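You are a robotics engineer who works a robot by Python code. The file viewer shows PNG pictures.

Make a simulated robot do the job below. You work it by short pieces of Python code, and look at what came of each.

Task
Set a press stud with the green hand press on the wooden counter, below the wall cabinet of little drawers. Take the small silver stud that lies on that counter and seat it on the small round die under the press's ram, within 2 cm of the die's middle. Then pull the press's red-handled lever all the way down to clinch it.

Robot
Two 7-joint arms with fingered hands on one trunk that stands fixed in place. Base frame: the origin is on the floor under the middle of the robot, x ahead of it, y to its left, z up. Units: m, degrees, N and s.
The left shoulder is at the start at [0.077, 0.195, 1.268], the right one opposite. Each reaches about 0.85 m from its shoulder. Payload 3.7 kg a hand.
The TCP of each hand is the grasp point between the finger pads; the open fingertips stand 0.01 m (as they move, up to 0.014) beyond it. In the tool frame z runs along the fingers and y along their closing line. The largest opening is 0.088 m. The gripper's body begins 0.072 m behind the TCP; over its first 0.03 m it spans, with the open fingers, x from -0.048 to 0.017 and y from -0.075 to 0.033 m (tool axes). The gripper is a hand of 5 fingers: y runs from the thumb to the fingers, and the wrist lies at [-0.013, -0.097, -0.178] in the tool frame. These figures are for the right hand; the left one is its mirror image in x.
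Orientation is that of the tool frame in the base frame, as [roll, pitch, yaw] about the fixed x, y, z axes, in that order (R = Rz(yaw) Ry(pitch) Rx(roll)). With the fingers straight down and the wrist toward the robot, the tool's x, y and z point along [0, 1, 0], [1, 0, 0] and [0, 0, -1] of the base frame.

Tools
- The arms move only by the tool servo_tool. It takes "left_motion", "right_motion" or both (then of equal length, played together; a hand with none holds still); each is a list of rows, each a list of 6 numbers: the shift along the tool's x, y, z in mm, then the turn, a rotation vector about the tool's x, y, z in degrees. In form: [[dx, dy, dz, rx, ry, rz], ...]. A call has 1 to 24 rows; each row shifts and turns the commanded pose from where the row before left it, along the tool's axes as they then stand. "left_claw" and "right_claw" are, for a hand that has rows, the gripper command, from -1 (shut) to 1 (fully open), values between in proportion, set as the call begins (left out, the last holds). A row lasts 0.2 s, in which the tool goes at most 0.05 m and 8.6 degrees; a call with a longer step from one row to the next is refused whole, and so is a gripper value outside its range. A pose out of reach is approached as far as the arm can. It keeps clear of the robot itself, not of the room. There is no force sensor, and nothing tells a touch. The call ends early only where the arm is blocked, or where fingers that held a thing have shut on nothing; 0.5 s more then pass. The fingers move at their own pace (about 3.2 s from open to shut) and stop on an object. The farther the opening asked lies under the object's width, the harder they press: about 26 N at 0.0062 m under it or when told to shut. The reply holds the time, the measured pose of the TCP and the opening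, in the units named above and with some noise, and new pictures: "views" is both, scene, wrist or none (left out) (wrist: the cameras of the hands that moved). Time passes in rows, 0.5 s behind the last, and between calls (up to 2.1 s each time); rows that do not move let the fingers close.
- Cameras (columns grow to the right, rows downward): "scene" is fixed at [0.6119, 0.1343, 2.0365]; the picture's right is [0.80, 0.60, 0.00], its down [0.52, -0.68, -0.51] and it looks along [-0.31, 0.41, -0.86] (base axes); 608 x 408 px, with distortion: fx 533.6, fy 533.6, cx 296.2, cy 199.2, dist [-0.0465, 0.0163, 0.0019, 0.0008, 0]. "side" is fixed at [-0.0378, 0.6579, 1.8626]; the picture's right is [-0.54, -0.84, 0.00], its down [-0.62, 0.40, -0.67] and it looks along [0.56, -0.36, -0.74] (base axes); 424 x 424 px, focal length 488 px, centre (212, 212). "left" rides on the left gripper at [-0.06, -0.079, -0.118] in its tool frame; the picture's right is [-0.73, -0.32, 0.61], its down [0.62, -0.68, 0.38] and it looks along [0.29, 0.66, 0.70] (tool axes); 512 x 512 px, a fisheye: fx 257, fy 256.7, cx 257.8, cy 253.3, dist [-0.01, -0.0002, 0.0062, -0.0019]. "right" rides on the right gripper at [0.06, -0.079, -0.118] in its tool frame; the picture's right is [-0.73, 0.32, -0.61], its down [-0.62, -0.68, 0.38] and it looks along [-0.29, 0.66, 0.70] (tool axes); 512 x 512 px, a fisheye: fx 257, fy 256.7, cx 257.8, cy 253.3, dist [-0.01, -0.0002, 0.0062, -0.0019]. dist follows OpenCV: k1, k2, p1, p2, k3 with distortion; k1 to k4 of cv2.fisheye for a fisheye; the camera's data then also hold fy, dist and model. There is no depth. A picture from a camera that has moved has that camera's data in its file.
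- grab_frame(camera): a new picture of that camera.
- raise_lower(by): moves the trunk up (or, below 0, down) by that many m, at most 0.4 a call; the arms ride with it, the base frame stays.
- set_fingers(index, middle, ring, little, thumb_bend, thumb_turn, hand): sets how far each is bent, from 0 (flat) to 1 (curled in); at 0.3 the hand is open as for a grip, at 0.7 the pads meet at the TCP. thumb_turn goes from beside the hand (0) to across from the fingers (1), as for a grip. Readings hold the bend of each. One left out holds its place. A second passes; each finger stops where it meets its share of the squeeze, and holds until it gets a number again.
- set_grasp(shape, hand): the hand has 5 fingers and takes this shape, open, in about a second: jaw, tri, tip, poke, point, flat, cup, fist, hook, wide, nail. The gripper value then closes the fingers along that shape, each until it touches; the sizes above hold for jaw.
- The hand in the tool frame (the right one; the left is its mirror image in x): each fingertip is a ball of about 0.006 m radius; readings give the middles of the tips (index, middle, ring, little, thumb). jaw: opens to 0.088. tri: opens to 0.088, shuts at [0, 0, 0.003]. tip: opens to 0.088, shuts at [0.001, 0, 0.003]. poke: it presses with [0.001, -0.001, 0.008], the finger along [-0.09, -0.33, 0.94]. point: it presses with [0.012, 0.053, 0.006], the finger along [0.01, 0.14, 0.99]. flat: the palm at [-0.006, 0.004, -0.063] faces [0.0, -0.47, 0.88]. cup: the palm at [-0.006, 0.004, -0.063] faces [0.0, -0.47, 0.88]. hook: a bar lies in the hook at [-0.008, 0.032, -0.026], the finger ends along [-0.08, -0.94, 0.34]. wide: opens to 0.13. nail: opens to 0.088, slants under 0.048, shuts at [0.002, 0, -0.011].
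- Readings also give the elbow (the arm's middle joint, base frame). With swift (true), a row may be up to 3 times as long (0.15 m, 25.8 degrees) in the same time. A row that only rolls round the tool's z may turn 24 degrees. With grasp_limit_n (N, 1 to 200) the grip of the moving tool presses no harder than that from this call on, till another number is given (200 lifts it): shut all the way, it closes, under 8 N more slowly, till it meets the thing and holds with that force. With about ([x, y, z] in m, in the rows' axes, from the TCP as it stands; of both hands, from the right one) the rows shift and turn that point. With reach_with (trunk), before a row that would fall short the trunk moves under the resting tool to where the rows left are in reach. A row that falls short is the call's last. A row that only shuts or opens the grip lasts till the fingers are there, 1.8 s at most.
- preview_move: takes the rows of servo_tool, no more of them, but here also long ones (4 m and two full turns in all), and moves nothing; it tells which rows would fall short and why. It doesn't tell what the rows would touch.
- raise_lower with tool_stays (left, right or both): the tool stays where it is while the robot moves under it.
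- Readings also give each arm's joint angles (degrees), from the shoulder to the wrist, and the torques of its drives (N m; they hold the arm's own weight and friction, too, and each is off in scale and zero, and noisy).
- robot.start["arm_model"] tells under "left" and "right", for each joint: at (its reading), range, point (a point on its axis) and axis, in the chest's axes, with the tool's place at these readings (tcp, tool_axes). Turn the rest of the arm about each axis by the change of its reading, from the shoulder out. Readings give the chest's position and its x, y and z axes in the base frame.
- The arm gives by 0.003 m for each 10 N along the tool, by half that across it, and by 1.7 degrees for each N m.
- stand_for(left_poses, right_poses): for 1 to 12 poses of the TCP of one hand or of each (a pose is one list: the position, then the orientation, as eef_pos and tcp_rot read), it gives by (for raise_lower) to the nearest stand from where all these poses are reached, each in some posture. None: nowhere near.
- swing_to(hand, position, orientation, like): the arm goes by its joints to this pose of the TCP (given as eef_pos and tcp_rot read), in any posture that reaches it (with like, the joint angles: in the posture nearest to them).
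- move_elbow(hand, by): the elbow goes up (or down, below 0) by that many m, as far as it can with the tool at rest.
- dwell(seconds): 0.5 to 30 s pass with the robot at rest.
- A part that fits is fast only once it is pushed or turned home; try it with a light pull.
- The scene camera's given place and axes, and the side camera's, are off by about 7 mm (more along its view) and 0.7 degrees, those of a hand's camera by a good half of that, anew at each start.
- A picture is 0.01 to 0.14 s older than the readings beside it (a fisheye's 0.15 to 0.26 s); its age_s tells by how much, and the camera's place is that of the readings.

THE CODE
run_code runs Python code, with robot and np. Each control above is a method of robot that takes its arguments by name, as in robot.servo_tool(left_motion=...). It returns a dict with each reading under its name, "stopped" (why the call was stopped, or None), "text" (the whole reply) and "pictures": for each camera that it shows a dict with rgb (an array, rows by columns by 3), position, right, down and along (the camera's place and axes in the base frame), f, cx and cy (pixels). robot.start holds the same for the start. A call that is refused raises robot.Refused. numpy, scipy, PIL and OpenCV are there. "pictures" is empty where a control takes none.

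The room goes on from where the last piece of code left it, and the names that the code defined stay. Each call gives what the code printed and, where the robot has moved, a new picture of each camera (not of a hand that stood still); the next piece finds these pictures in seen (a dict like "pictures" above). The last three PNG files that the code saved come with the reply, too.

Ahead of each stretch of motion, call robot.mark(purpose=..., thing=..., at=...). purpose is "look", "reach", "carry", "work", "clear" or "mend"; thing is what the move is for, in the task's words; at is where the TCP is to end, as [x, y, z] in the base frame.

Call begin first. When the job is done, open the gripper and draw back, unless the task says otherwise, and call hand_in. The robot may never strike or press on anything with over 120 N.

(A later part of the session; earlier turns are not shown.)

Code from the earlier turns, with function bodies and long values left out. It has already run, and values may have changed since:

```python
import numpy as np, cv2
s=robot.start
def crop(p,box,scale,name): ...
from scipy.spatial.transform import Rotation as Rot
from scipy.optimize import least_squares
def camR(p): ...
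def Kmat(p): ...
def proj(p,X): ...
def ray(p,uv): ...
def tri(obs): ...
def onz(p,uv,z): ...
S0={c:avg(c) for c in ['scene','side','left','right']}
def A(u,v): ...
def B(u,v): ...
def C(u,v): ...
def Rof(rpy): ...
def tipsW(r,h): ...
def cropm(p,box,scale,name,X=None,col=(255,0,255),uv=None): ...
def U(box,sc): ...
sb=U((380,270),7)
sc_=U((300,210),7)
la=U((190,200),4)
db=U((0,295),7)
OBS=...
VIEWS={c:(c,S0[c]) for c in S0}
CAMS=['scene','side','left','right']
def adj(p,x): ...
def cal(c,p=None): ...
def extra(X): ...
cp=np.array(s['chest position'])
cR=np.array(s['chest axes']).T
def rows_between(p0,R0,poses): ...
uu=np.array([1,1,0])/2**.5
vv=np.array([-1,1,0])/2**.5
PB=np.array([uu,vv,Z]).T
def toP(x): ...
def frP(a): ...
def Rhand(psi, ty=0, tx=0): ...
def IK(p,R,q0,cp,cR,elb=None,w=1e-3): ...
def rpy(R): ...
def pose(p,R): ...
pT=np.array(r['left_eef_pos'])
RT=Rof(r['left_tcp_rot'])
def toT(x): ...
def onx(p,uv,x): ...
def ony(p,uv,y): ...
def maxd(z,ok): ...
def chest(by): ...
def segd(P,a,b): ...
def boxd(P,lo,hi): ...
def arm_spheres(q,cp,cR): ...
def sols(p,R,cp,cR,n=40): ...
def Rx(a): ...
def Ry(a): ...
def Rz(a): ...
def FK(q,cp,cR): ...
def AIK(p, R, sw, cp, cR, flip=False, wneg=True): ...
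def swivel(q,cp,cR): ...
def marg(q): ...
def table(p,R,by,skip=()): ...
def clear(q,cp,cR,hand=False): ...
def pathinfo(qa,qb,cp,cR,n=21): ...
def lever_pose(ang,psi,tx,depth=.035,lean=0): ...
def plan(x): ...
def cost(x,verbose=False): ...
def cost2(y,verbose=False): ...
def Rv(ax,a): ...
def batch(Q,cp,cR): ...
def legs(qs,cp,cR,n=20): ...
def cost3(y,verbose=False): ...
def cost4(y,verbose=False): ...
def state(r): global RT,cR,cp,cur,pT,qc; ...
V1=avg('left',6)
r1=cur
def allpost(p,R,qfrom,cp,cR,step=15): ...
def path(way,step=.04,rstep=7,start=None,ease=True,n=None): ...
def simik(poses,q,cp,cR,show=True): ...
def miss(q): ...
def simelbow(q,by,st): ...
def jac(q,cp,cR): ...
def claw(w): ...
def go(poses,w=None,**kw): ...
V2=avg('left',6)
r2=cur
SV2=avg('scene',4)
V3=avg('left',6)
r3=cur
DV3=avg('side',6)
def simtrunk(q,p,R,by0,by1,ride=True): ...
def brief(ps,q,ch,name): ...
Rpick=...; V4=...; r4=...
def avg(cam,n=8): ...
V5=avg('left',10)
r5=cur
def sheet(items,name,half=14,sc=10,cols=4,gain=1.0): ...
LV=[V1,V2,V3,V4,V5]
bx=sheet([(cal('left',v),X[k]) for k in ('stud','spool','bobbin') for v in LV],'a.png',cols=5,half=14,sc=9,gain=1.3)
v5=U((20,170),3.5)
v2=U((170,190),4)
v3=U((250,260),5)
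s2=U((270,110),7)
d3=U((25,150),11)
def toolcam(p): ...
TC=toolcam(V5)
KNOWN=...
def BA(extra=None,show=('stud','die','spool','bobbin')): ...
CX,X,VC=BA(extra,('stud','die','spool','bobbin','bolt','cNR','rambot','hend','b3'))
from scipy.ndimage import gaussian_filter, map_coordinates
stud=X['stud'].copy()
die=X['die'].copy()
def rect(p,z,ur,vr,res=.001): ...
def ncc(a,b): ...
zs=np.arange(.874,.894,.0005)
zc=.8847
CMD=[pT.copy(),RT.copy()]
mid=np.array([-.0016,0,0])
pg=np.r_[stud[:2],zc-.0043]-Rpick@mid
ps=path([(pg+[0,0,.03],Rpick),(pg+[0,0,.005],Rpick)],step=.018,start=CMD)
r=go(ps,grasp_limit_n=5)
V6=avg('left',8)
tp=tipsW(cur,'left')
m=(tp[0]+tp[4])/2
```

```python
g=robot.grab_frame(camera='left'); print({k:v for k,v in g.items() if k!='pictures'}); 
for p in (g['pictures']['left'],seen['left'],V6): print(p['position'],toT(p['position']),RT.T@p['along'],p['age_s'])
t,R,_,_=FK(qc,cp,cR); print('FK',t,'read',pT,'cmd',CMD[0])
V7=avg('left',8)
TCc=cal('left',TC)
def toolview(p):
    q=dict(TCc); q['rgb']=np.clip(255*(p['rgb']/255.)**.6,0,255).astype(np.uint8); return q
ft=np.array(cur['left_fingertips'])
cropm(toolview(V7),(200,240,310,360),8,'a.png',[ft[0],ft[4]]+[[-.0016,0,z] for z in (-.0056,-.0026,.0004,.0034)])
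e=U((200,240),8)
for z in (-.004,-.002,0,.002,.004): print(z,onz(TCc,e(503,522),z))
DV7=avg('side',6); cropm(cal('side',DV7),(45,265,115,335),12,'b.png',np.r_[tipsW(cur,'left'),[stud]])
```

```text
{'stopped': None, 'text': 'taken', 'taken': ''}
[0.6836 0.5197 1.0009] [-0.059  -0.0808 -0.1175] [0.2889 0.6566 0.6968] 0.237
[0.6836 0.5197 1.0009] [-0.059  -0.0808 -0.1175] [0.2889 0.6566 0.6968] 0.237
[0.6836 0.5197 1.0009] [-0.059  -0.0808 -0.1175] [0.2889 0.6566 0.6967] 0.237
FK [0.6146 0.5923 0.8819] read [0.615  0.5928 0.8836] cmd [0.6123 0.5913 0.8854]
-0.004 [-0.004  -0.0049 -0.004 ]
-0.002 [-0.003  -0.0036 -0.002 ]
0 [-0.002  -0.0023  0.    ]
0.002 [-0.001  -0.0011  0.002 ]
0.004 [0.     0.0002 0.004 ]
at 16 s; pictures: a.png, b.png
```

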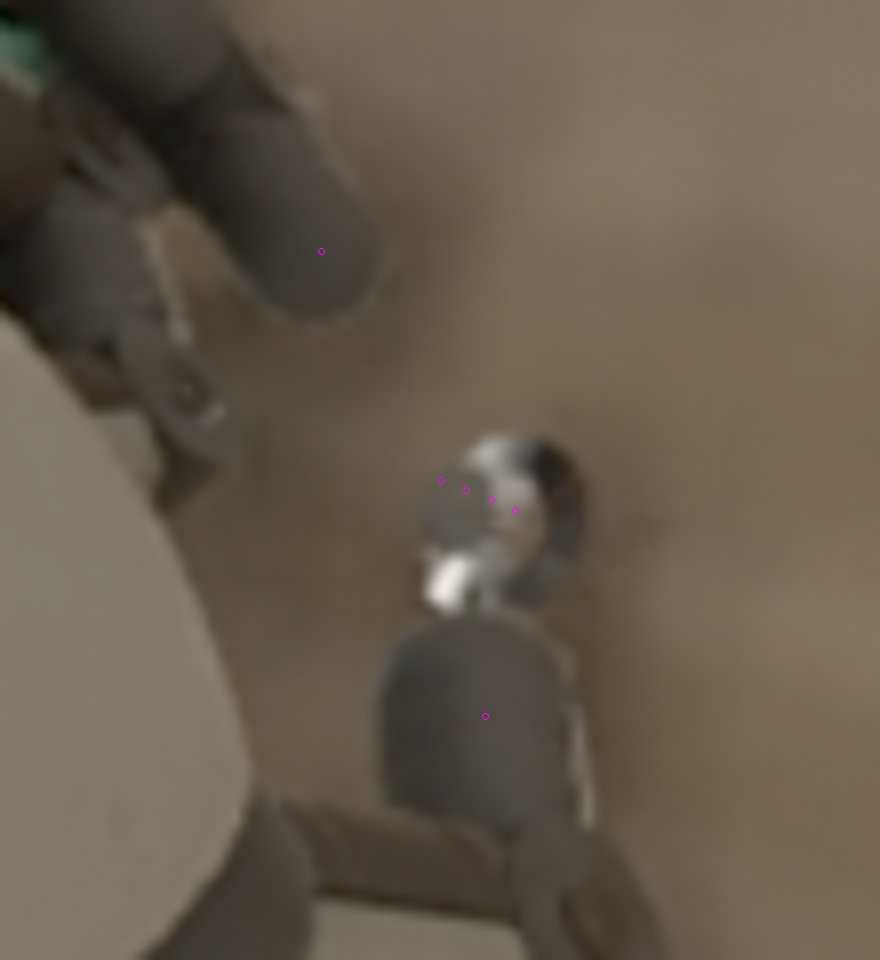

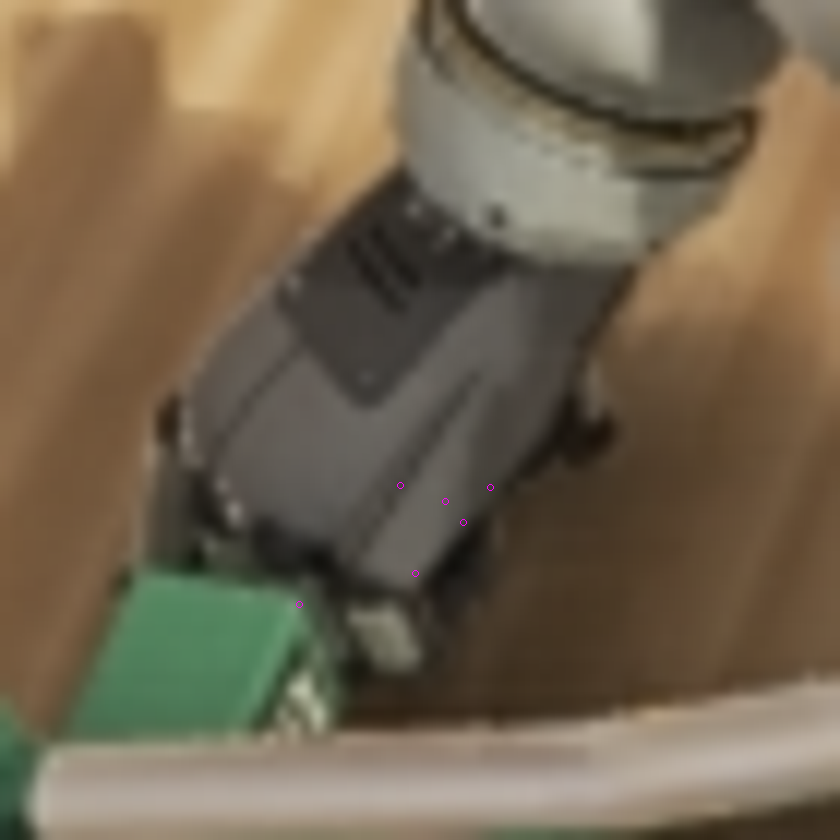

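```python
r=robot.dwell(seconds=.5); state(r); r7=cur
V7=avg('left',8); print(V7['position'],toT(V7['position']),'FK',FK(qc,cp,cR)[0])
cropm(toolview(V7),(200,240,310,360),8,'a.png',[ft[0],ft[4]]+[[-.0016,0,z] for z in (-.0056,-.0026,.0004,.0034)])
print((proj(cal('left',V7),stud)[0]+.5-[200,240])*8)
```

```text
t 16.2 stopped None tcp [0.6148 0.5928 0.8836] P [ 0.1056 -0.145  -0.0257] [-179.9, -0.3, -173.3] w 0.0273 
   q [ 56.9  31.8   2.5  50.3 -15.2 -89.3  71.9] sw 21 tq [11.92, 9.55, 2.63, 9.44, -0.28, 0.11, 0.2] chest [0.0918 0.0004 1.2175] 
   clear [ 0.132  0.112  0.088  0.022 -0.013  0.096  0.334  0.052]
[0.6835 0.5196 1.0009] [-0.0591 -0.0809 -0.1175] FK [0.6144 0.5928 0.8822]
[433.5721 492.5012]
at 16 s; pictures: scene, side, a.png
```

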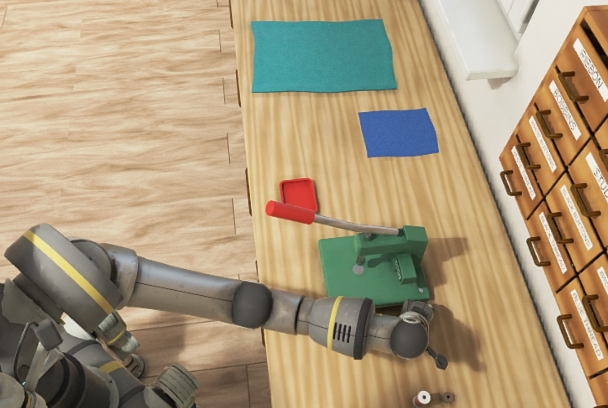

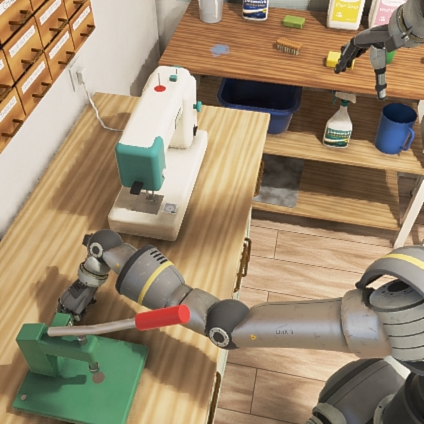

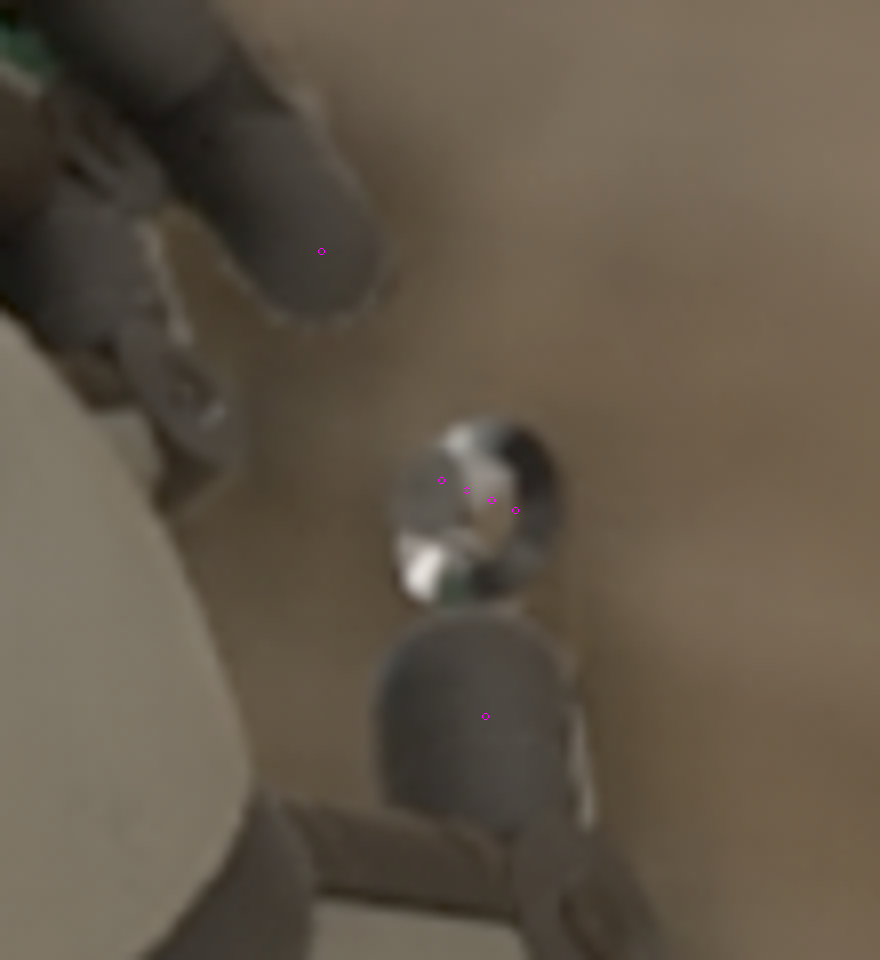

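```python
for z in (-.0056,-.004,-.0024,0): print(z,onz(TCc,e(478,510),z))
o=onz(TCc,e(478,510),-.0024); d=np.array([o[0]+.0016,o[1],0]); print(d)
pA=CMD[0]+Rpick@d
r=go([(pA+[0,0,-.001],Rpick),(pA+[0,0,-.0025],Rpick),(pA+[0,0,-.004],Rpick),(pA+[0,0,-.004],Rpick)]); print(r['left_fingertips'],r['left_bend']); r8=cur
V8=avg('left',8); print(V8['position'],'FK',FK(qc,cp,cR)[0]); ft=np.array(cur['left_fingertips'])
cropm(toolview(V8),(200,240,310,360),8,'a.png',[ft[0],ft[4]]+[[-.0016,0,z] for z in (-.0056,-.0026,.0004,.0034)])
```

```text
-0.0056 [-0.0034 -0.0039 -0.0056]
-0.004 [-0.0026 -0.0029 -0.004 ]
-0.0024 [-0.0017 -0.0018 -0.0024]
0 [-0.0005 -0.0002  0.    ]
[-0.0001 -0.0018  0.    ]
t 17.1 stopped None tcp [0.6152 0.5913 0.8797] P [ 0.1048 -0.1463 -0.0296] [-179.9, -0.3, -173.3] w 0.0273 
   q [ 56.8  31.6   2.4  50.  -15.3 -89.   72.3] sw 21 tq [12.32, 8.66, 2.47, 9.15, -0.3, 0.19, 0.26] chest [0.0918 0.0004 1.2175] 
   clear [ 0.134  0.114  0.089  0.023 -0.016  0.095  0.334  0.053]
   err mm [ 2.5  1.7 -1.7] deg [-0.14  0.29 -0.3 ]
[[-0.0019, 0.02, -0.0101], [0.008, -0.003, -0.0403], [0.0206, -0.0067, -0.0465], [0.0302, -0.0062, -0.0518], [-0.0007, -0.0203, -0.0105]] [0.68, 0.93, 0.95, 0.96, 0.5, 1.0]
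[0.6836 0.5182 0.9991] FK [0.6148 0.5914 0.8789]
at 17 s; pictures: scene, left, side, a.png
```

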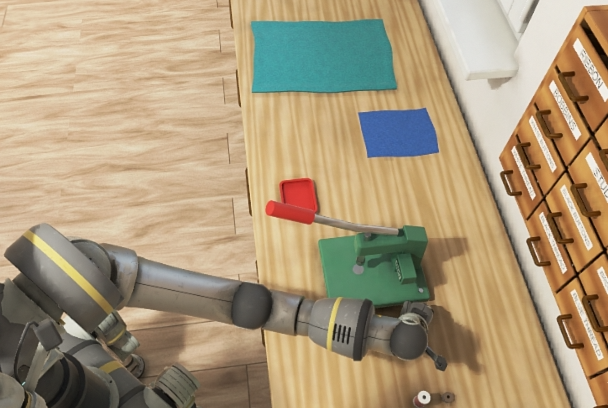

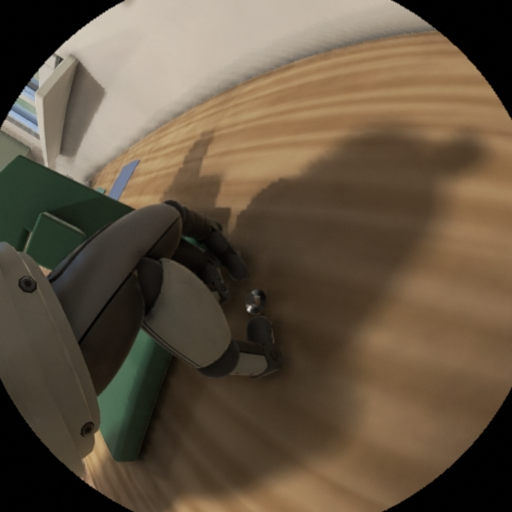

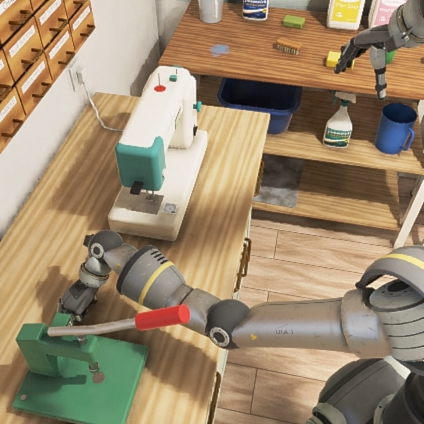

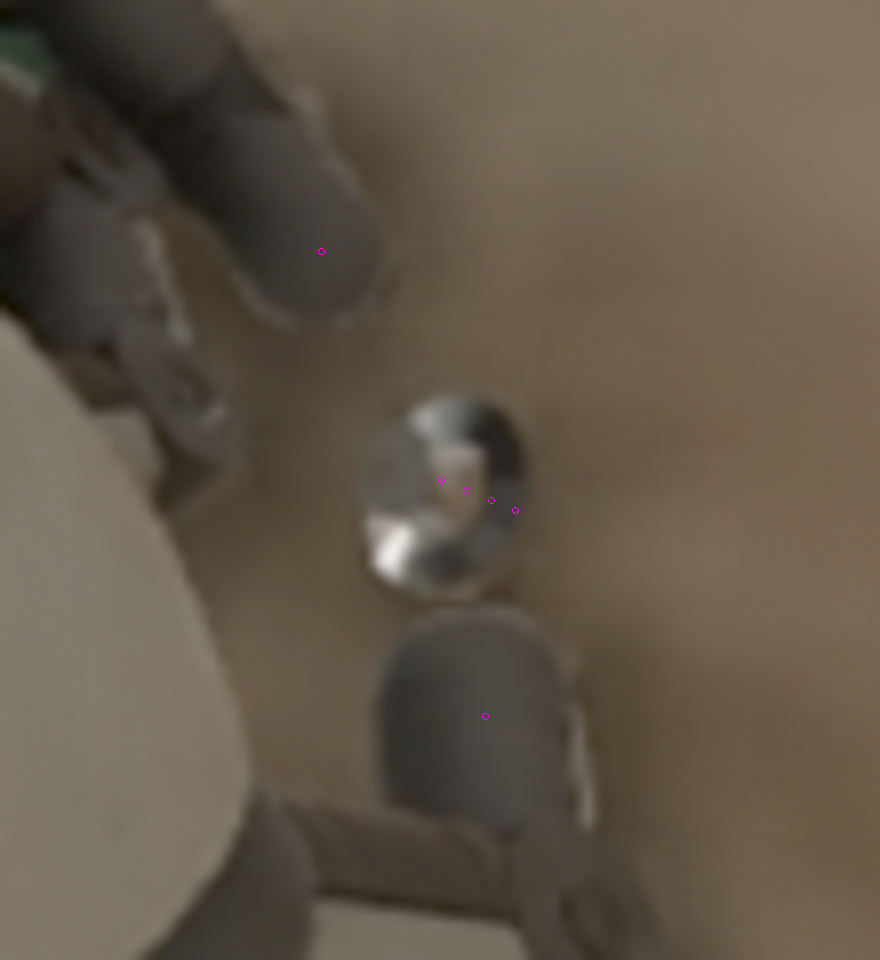

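```python
pA=CMD[0].copy()
r=go([(pA+[0,0,-.0015],Rpick),(pA+[0,0,-.0015],Rpick)]); print(r['left_fingertips'],r['left_bend']); r9=cur
V9=avg('left',8); print(V9['position'],'FK',FK(qc,cp,cR)[0]); ft=np.array(cur['left_fingertips'])
cropm(toolview(V9),(200,240,310,360),8,'a.png',[ft[0],ft[4]]+[[-.0016,0,z] for z in (-.0056,-.0026,.0004,.0034)])
```

```text
t 17.6 stopped None tcp [0.6138 0.5904 0.8779] P [ 0.1032 -0.146  -0.0314] [-179.9, -0.3, -173.3] w 0.0273 
   q [ 56.8  31.5   2.4  49.9 -15.3 -88.9  72.3] sw 21 tq [11.99, 8.63, 2.51, 9.14, -0.33, 0.18, 0.26] chest [0.0918 0.0004 1.2175] 
   clear [ 0.135  0.115  0.09   0.024 -0.017  0.094  0.334  0.053]
   err mm [ 1.1  0.8 -2. ] deg [-0.14  0.29 -0.3 ]
[[-0.0019, 0.02, -0.0101], [0.008, -0.003, -0.0403], [0.0206, -0.0067, -0.0465], [0.0302, -0.0062, -0.0518], [-0.0007, -0.0203, -0.0105]] [0.68, 0.93, 0.95, 0.96, 0.5, 1.0]
[0.6842 0.5186 0.9967] FK [0.6152 0.5906 0.8779]
at 18 s; pictures: scene, side, a.png
```

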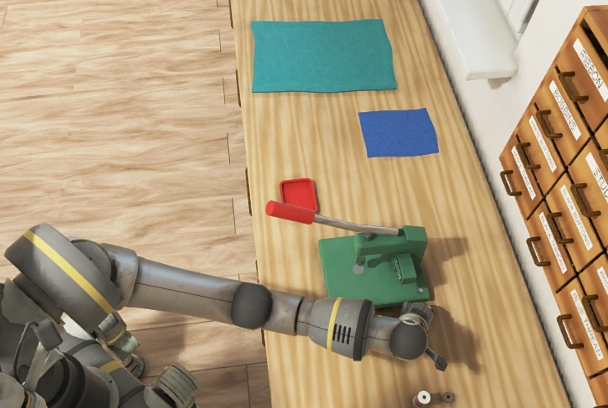

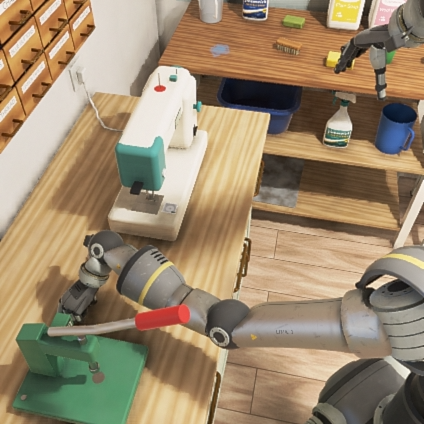

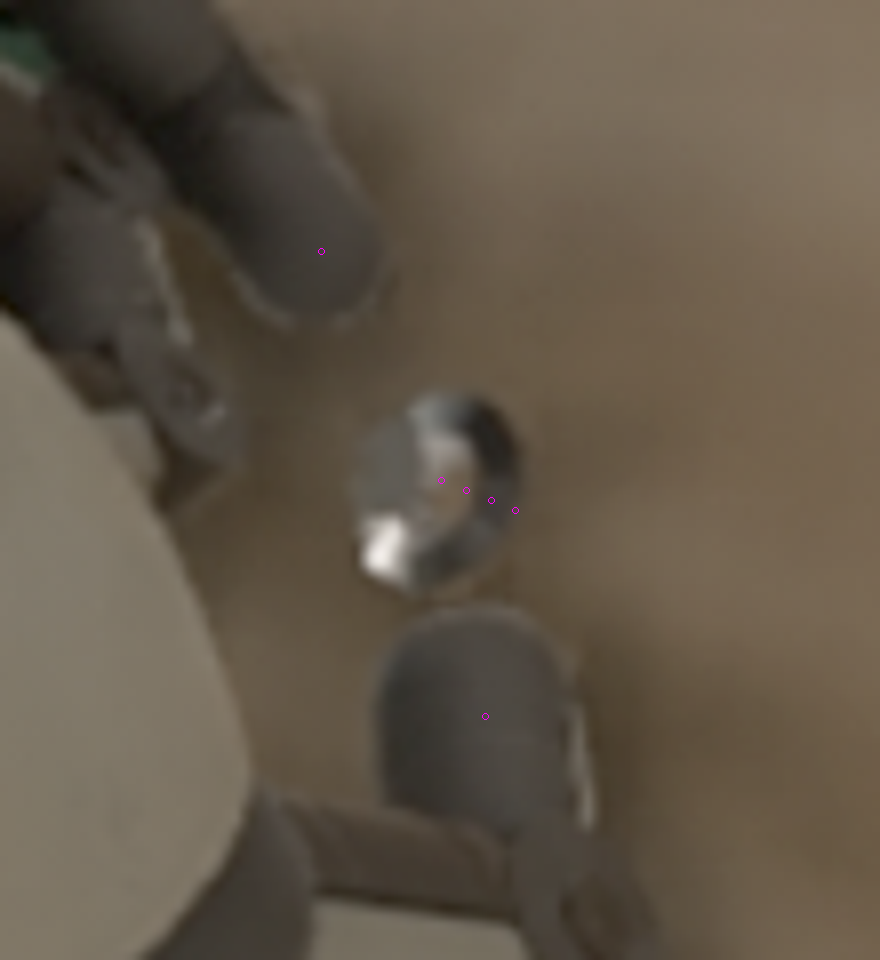

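```python
print(onz(TCc,e(439,492),-.0056))
pA=CMD[0].copy()
r=go([(pA+[0,0,-.0015],Rpick),(pA+[0,0,-.0015],Rpick)]); print(r['left_fingertips'],r['left_bend']); r10=cur
V10=avg('left',8); print(V10['position'],'FK',FK(qc,cp,cR)[0]); ft=np.array(cur['left_fingertips'])
cropm(toolview(V10),(200,240,310,360),8,'a.png',[ft[0],ft[4]]+[[-.0016,0,z] for z in (-.0056,-.0026,.0004,.0034)])
```

```text
[-0.0011 -0.0007 -0.0056]
t 18.1 stopped None tcp [0.6143 0.5905 0.8782] P [ 0.1036 -0.1462 -0.0311] [-179.9, -0.3, -173.3] w 0.0273 
   q [ 56.8  31.5   2.4  49.7 -15.3 -88.7  72.4] sw 21 tq [11.56, 8.34, 2.61, 8.91, -0.32, 0.22, 0.29] chest [0.0919 0.0004 1.2175] 
   clear [ 0.135  0.115  0.09   0.024 -0.018  0.094  0.334  0.052]
   err mm [ 1.6  0.9 -0.2] deg [-0.14  0.29 -0.3 ]
[[-0.0019, 0.02, -0.0101], [0.008, -0.003, -0.0403], [0.0206, -0.0067, -0.0465], [0.0302, -0.0062, -0.0518], [-0.0007, -0.0203, -0.0105]] [0.68, 0.93, 0.95, 0.96, 0.5, 1.0]
[0.6846 0.5196 0.9967] FK [0.6153 0.591  0.8769]
at 18 s; pictures: scene, side, a.png
```

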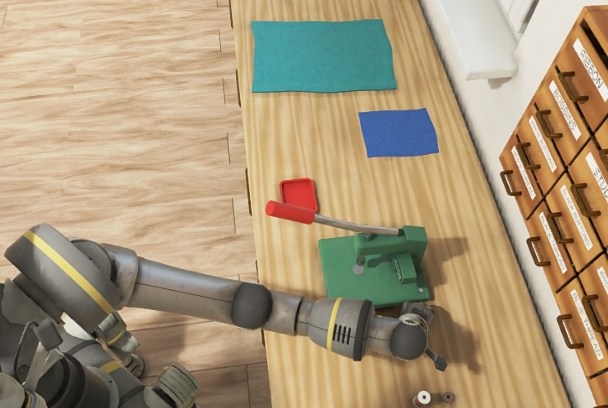

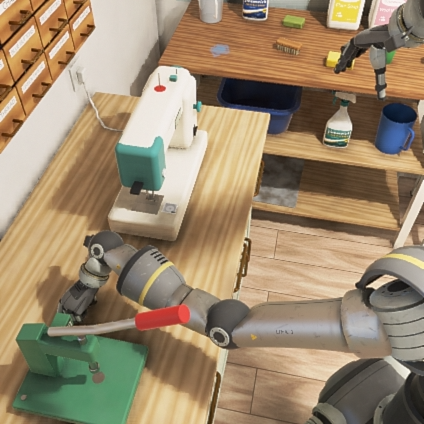

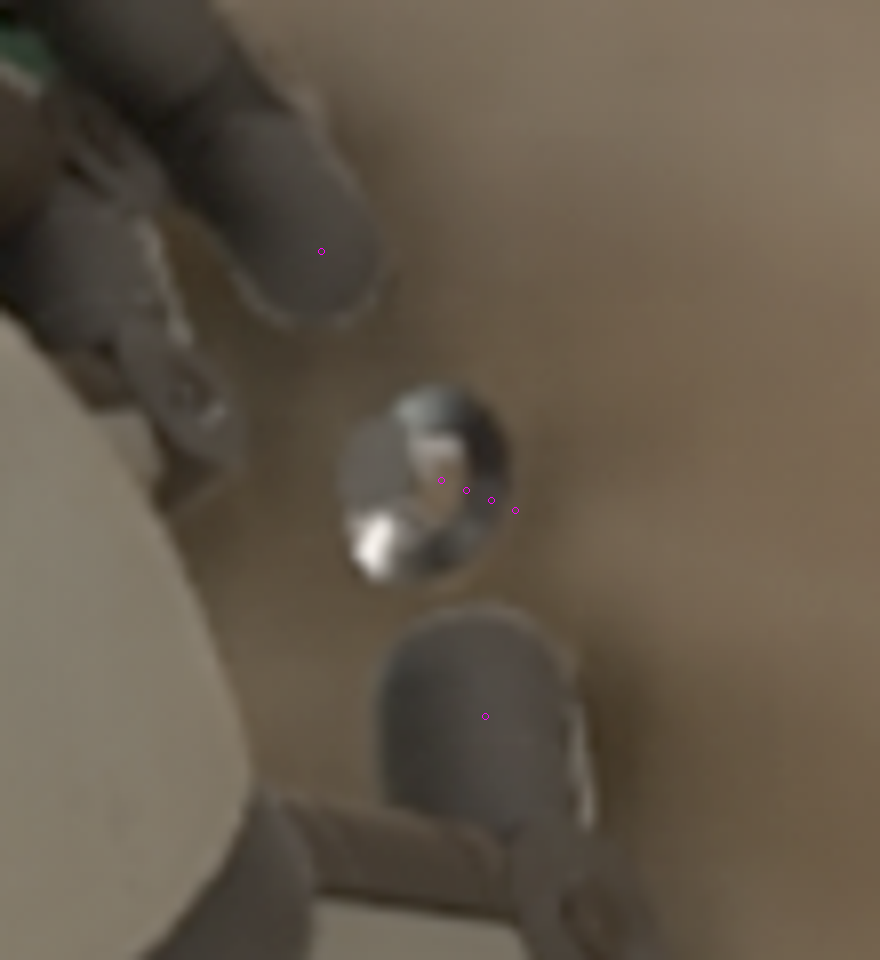

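```python
print(onz(TCc,e(426,485),-.0056),onz(TCc,e(426,485),-.0066))
pA=CMD[0]+Rpick@[.0008,0,.0008]
r=go([(pA,Rpick)]*7,w=0,grasp_limit_n=5); print(r['text']); r11=cur
V11=avg('left',8); ft=np.array(cur['left_fingertips'])
cropm(toolview(V11),(200,240,310,360),8,'a.png',[ft[0],ft[4]])
```

```text
[-0.0003  0.0005 -0.0056] [-0.0009 -0.0002 -0.0066]
t 20.0 stopped None tcp [0.6126 0.591  0.8763] P [ 0.1028 -0.1447 -0.033 ] [-179.9, -0.3, -173.3] w 0.008 
   q [ 56.3  31.6   2.5  50.1 -15.2 -88.7  72.4] sw 21 tq [11.99, 8.77, 2.68, 9.29, -0.28, 0.13, 0.23] chest [0.0918 0.0004 1.2175] 
   clear [ 0.135  0.115  0.089  0.022 -0.02   0.096  0.335  0.053]
   err mm [ 0.7  1.5 -1.3] deg [-0.14  0.29 -0.3 ]
t: 20.0
left_eef_pos: [0.6126, 0.591, 0.8763]
left_tcp_rot: [-179.9, -0.3, -173.3]
left_gripper_width: 0.008
left_shape: nail
left_bend: [0.74, 0.98, 0.99, 1.0, 0.5, 1.0]
left_fingertips: [[-0.0034, 0.0074, -0.0101], [0.007, -0.0029, -0.0462], [0.0209, -0.0058, -0.0507], [0.031, -0.0061, -0.0552], [-0.0017, -0.0146, -0.0119]]
left_joint angles: [56.3, 31.6, 2.5, 50.1, -15.2, -88.7, 72.4]
left_joint torques: [11.99, 8.77, 2.68, 9.29, -0.28, 0.13, 0.23]
left_elbow: [0.3327, 0.37, 1.0316]
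right_eef_pos: [0.4295, 0.0456, 1.4009]
right_tcp_rot: [-179.9, -0.3, 90.0]
right_gripper_width: 0.0878
right_shape: jaw
right_bend: [0.3, 0.3, 0.3, 0.3, 0.3, 0.97]
right_fingertips: [[0.0051, 0.0494, 0.0025], [-0.0086, 0.0504, 0.0036], [-0.0236, 0.0505, -0.0004], [-0.036, 0.0479, -0.0153], [0.0, -0.0499, 0.001]]
right_joint angles: [142.9, 12.8, -67.4, 93.1, -84.2, 113.1, -97.6]
right_joint torques: [9.87, 2.28, 6.73, -4.27, -0.47, -0.19, -0.01]
right_elbow: [0.3534, -0.2402, 1.438]
left joints allow a turn about the tool's z of: [120.0, -20.0]
trunk travel left (down, up): [-0.234, 0.182]
chest position: [0.0918, 0.0004, 1.2175]
chest axes: [[0.9785, 0.0, -0.206], [0.0, 1.0, 0.0], [0.206, 0.0, 0.9785]]
at 20 s; pictures: scene, left, side, a.png
```

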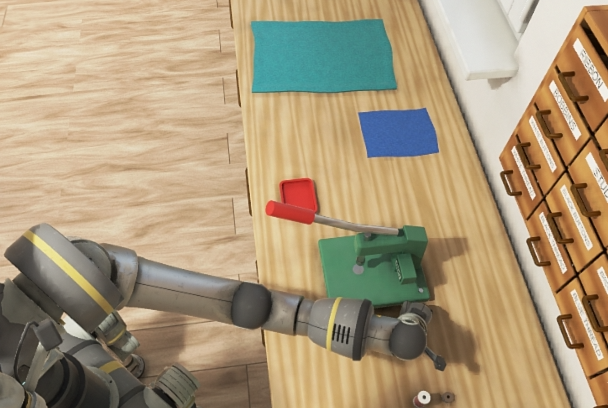

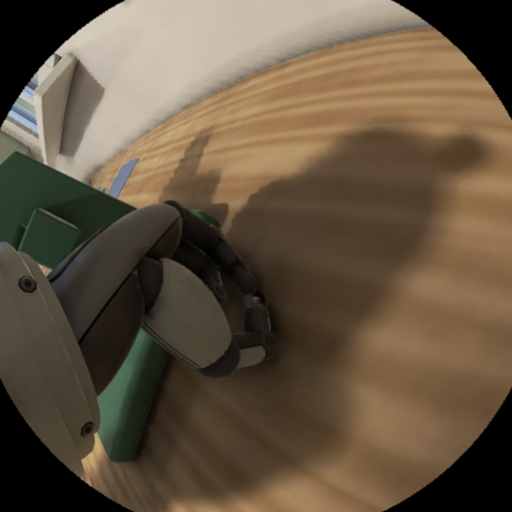

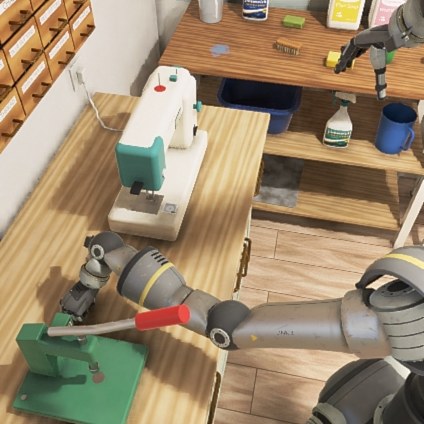

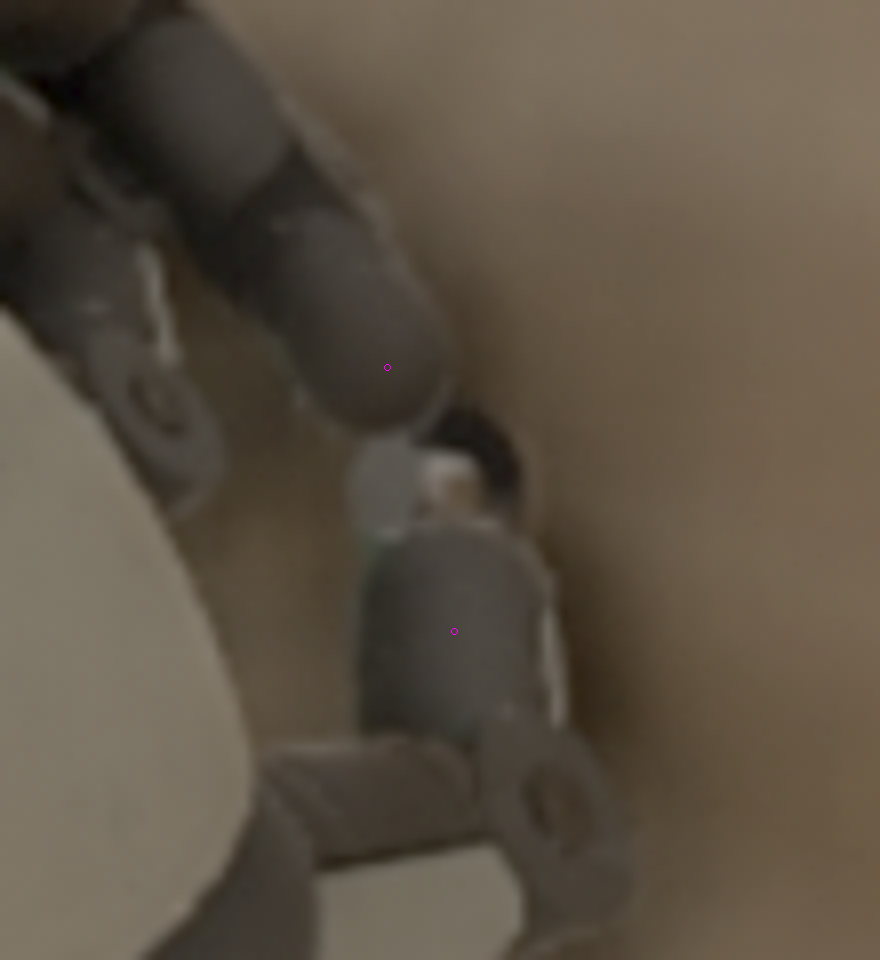

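```python
r=robot.dwell(seconds=.8); state(r); print(r['left_fingertips'],r['left_bend']); r12=cur
V12=avg('left',8); ft=np.array(cur['left_fingertips'])
cropm(toolview(V12),(200,240,310,360),8,'a.png',[ft[0],ft[4]])
```

```text
t 20.8 stopped None tcp [0.6127 0.591  0.8762] P [ 0.1029 -0.1448 -0.0331] [-179.9, -0.3, -173.3] w 0.0081 
   q [ 56.3  31.5   2.5  50.1 -15.2 -88.7  72.4] sw 21 tq [11.86, 8.97, 2.77, 9.24, -0.29, 0.14, 0.23] chest [0.0918 0.0004 1.2175] 
   clear [ 0.136  0.115  0.089  0.023 -0.021  0.095  0.335  0.054]
[[-0.0034, 0.0074, -0.0101], [0.0071, -0.0022, -0.0482], [0.0212, -0.0038, -0.0544], [0.0309, -0.0049, -0.0579], [-0.003, -0.0137, -0.0114]] [0.74, 1.0, 1.0, 1.0, 0.5, 1.0]
at 21 s; pictures: scene, side, a.png
```

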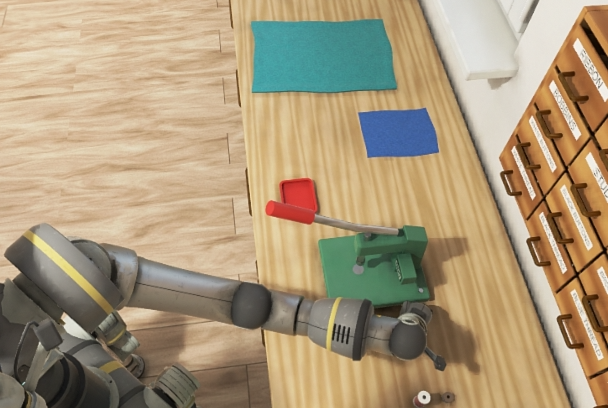

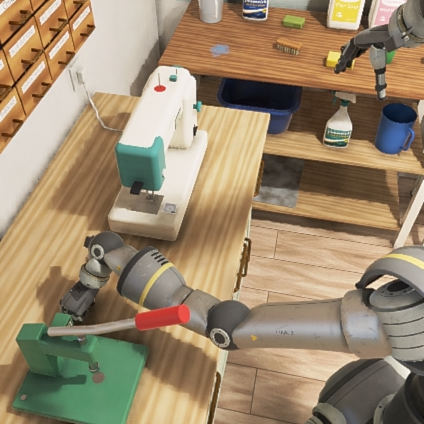

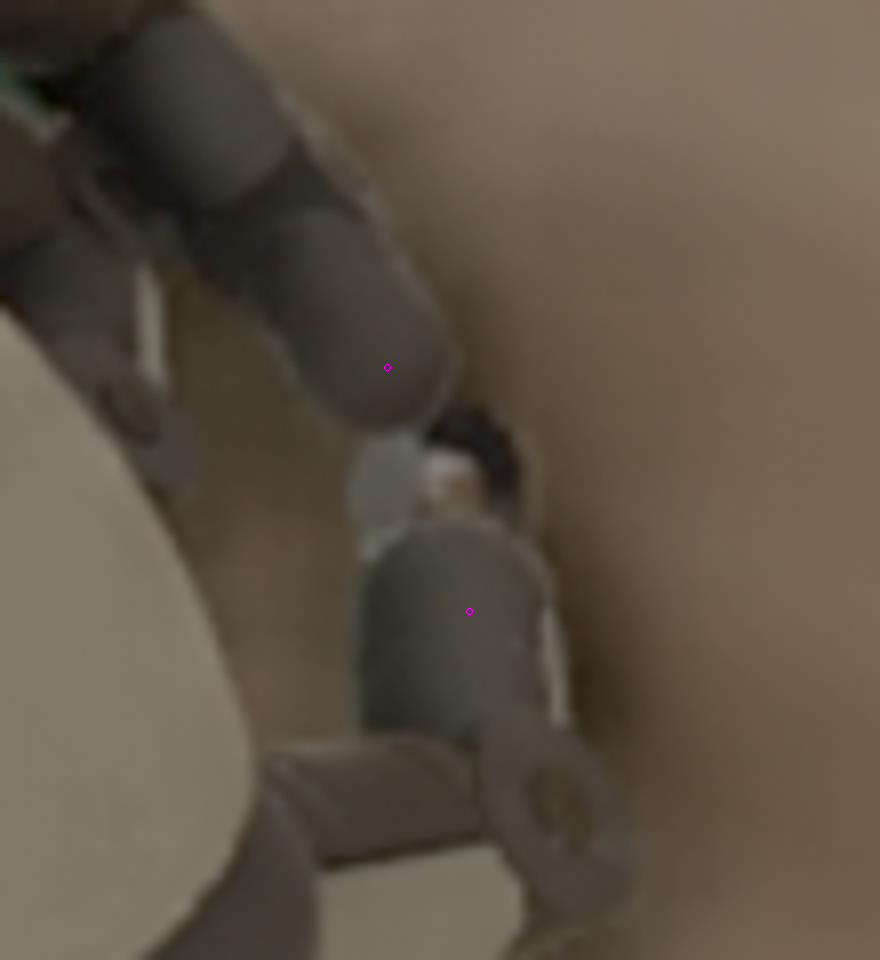

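```python
robot.mark(purpose="carry",thing="small silver stud",at=[float(a) for a in die])
pgrasp=CMD[0].copy()
r=go([(pgrasp+[0,0,h],Rpick) for h in (.004,.012,.02,.028,.036,.042)]); print(r['left_fingertips'],r['left_bend']); r13=cur
V13=avg('left',8); ft=np.array(cur['left_fingertips'])
cropm(toolview(V13),(200,240,310,360),8,'a.png',[ft[0],ft[4]])
```

```text
t 22.2 stopped None tcp [0.6146 0.5895 0.9189] P [ 0.1031 -0.1472  0.0096] [-179.9, -0.2, -173.3] w 0.0081 
   q [ 58.1  32.5   2.7  54.7 -15.3 -94.2  69.5] sw 20 tq [12.05, 9.04, 2.56, 8.77, -0.32, 0.13, 0.19] chest [0.0918 0.0003 1.2175] 
   clear [0.119 0.105 0.082 0.024 0.022 0.094 0.333 0.053]
   err mm [ 2.7  0.  -0.7] deg [-0.12  0.19 -0.3 ]
[[-0.0034, 0.0074, -0.0101], [0.0071, -0.0022, -0.0482], [0.0212, -0.0038, -0.0544], [0.0309, -0.0049, -0.0579], [-0.003, -0.0137, -0.0114]] [0.74, 1.0, 1.0, 1.0, 0.5, 1.0]
at 22 s; pictures: scene, left, side, a.png
```

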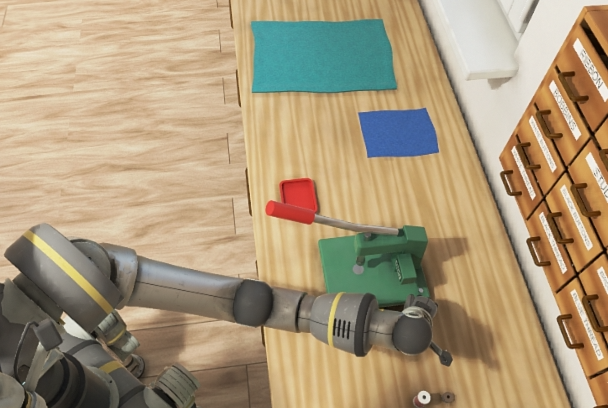

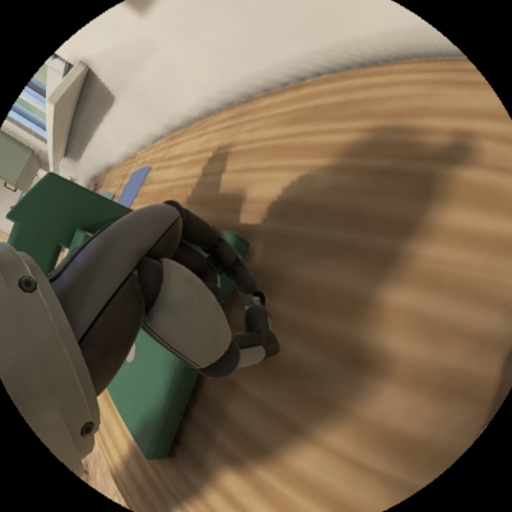

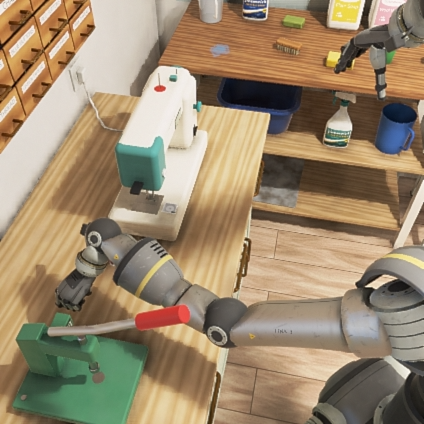

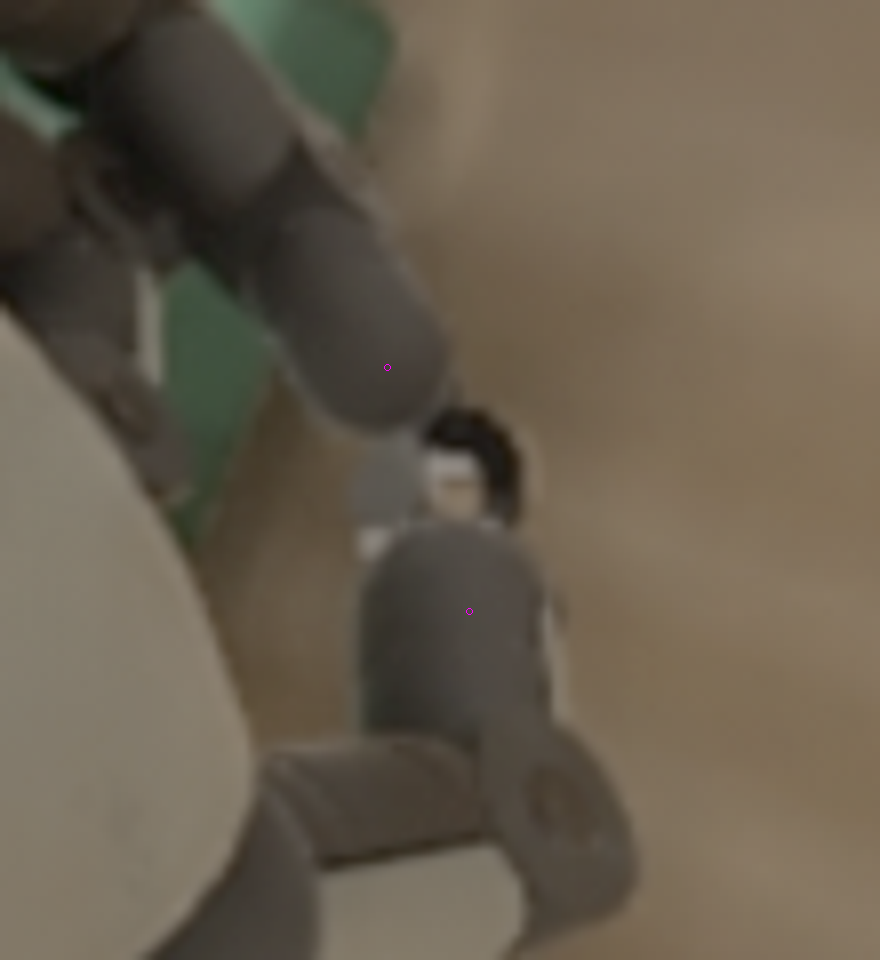

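```python
SC=cal('scene'); SD=cal('side')
for n,a,b in [('TL',(405,165),(635,402)),('TR',(425,262),(668,297)),('boss',(381,225),(698,360)),('knob',(421,362),(660,520))]:
    x,er=tri([(SC,sc_(*a)),(SD,db(*b))]); print(n,toP(x),er)
def onv(p,uv,v):
    d=PB.T@ray(p,uv); o=toP(p['position']); return o+d*(v-o[1])/d[1]
print('bottom R',onv(SC,sc_(420,320),-.016),onv(SC,sc_(620,302),-.016),'bottom L',onv(SD,db(620,468),.016),onv(SD,db(325,412),.016))
th=np.linspace(0,2*np.pi,25)
def circ(r,z,u=0,v=0): return [frP([u+r*np.cos(a),v+r*np.sin(a),z]) for a in th]
M=circ(.012,0)+circ(.009,.033)+circ(.009,.045)+circ(.02,.125)
cropm(SC,(340,225,390,285),16,'a.png',M); cropm(SD,(70,325,120,390),16,'b.png',M)
print(onz(TCc,e(440,497),-.007))
```

```text
TL [-0.0168  0.0153  0.1495] [array([-0.9,  0.4]), array([-1.1, -0.2])]
TR [-0.0152 -0.0151  0.1473] [array([-0.3,  0.1]), array([-0.3, -0.1])]
boss [-0.0267 -0.0009  0.1448] [array([-1. ,  0.4]), array([-1.1, -0.2])]
knob [0.0003 0.0007 0.04  ] [array([ 0.2, -0.1]), array([0.3, 0. ])]
bottom R [-0.012  -0.016   0.1095] [ 0.0501 -0.016   0.1052] bottom L [-0.0068  0.016   0.108 ] [0.0771 0.016  0.1055]
[-0.0018 -0.0021 -0.007 ]
at 22 s; pictures: a.png, b.png
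```

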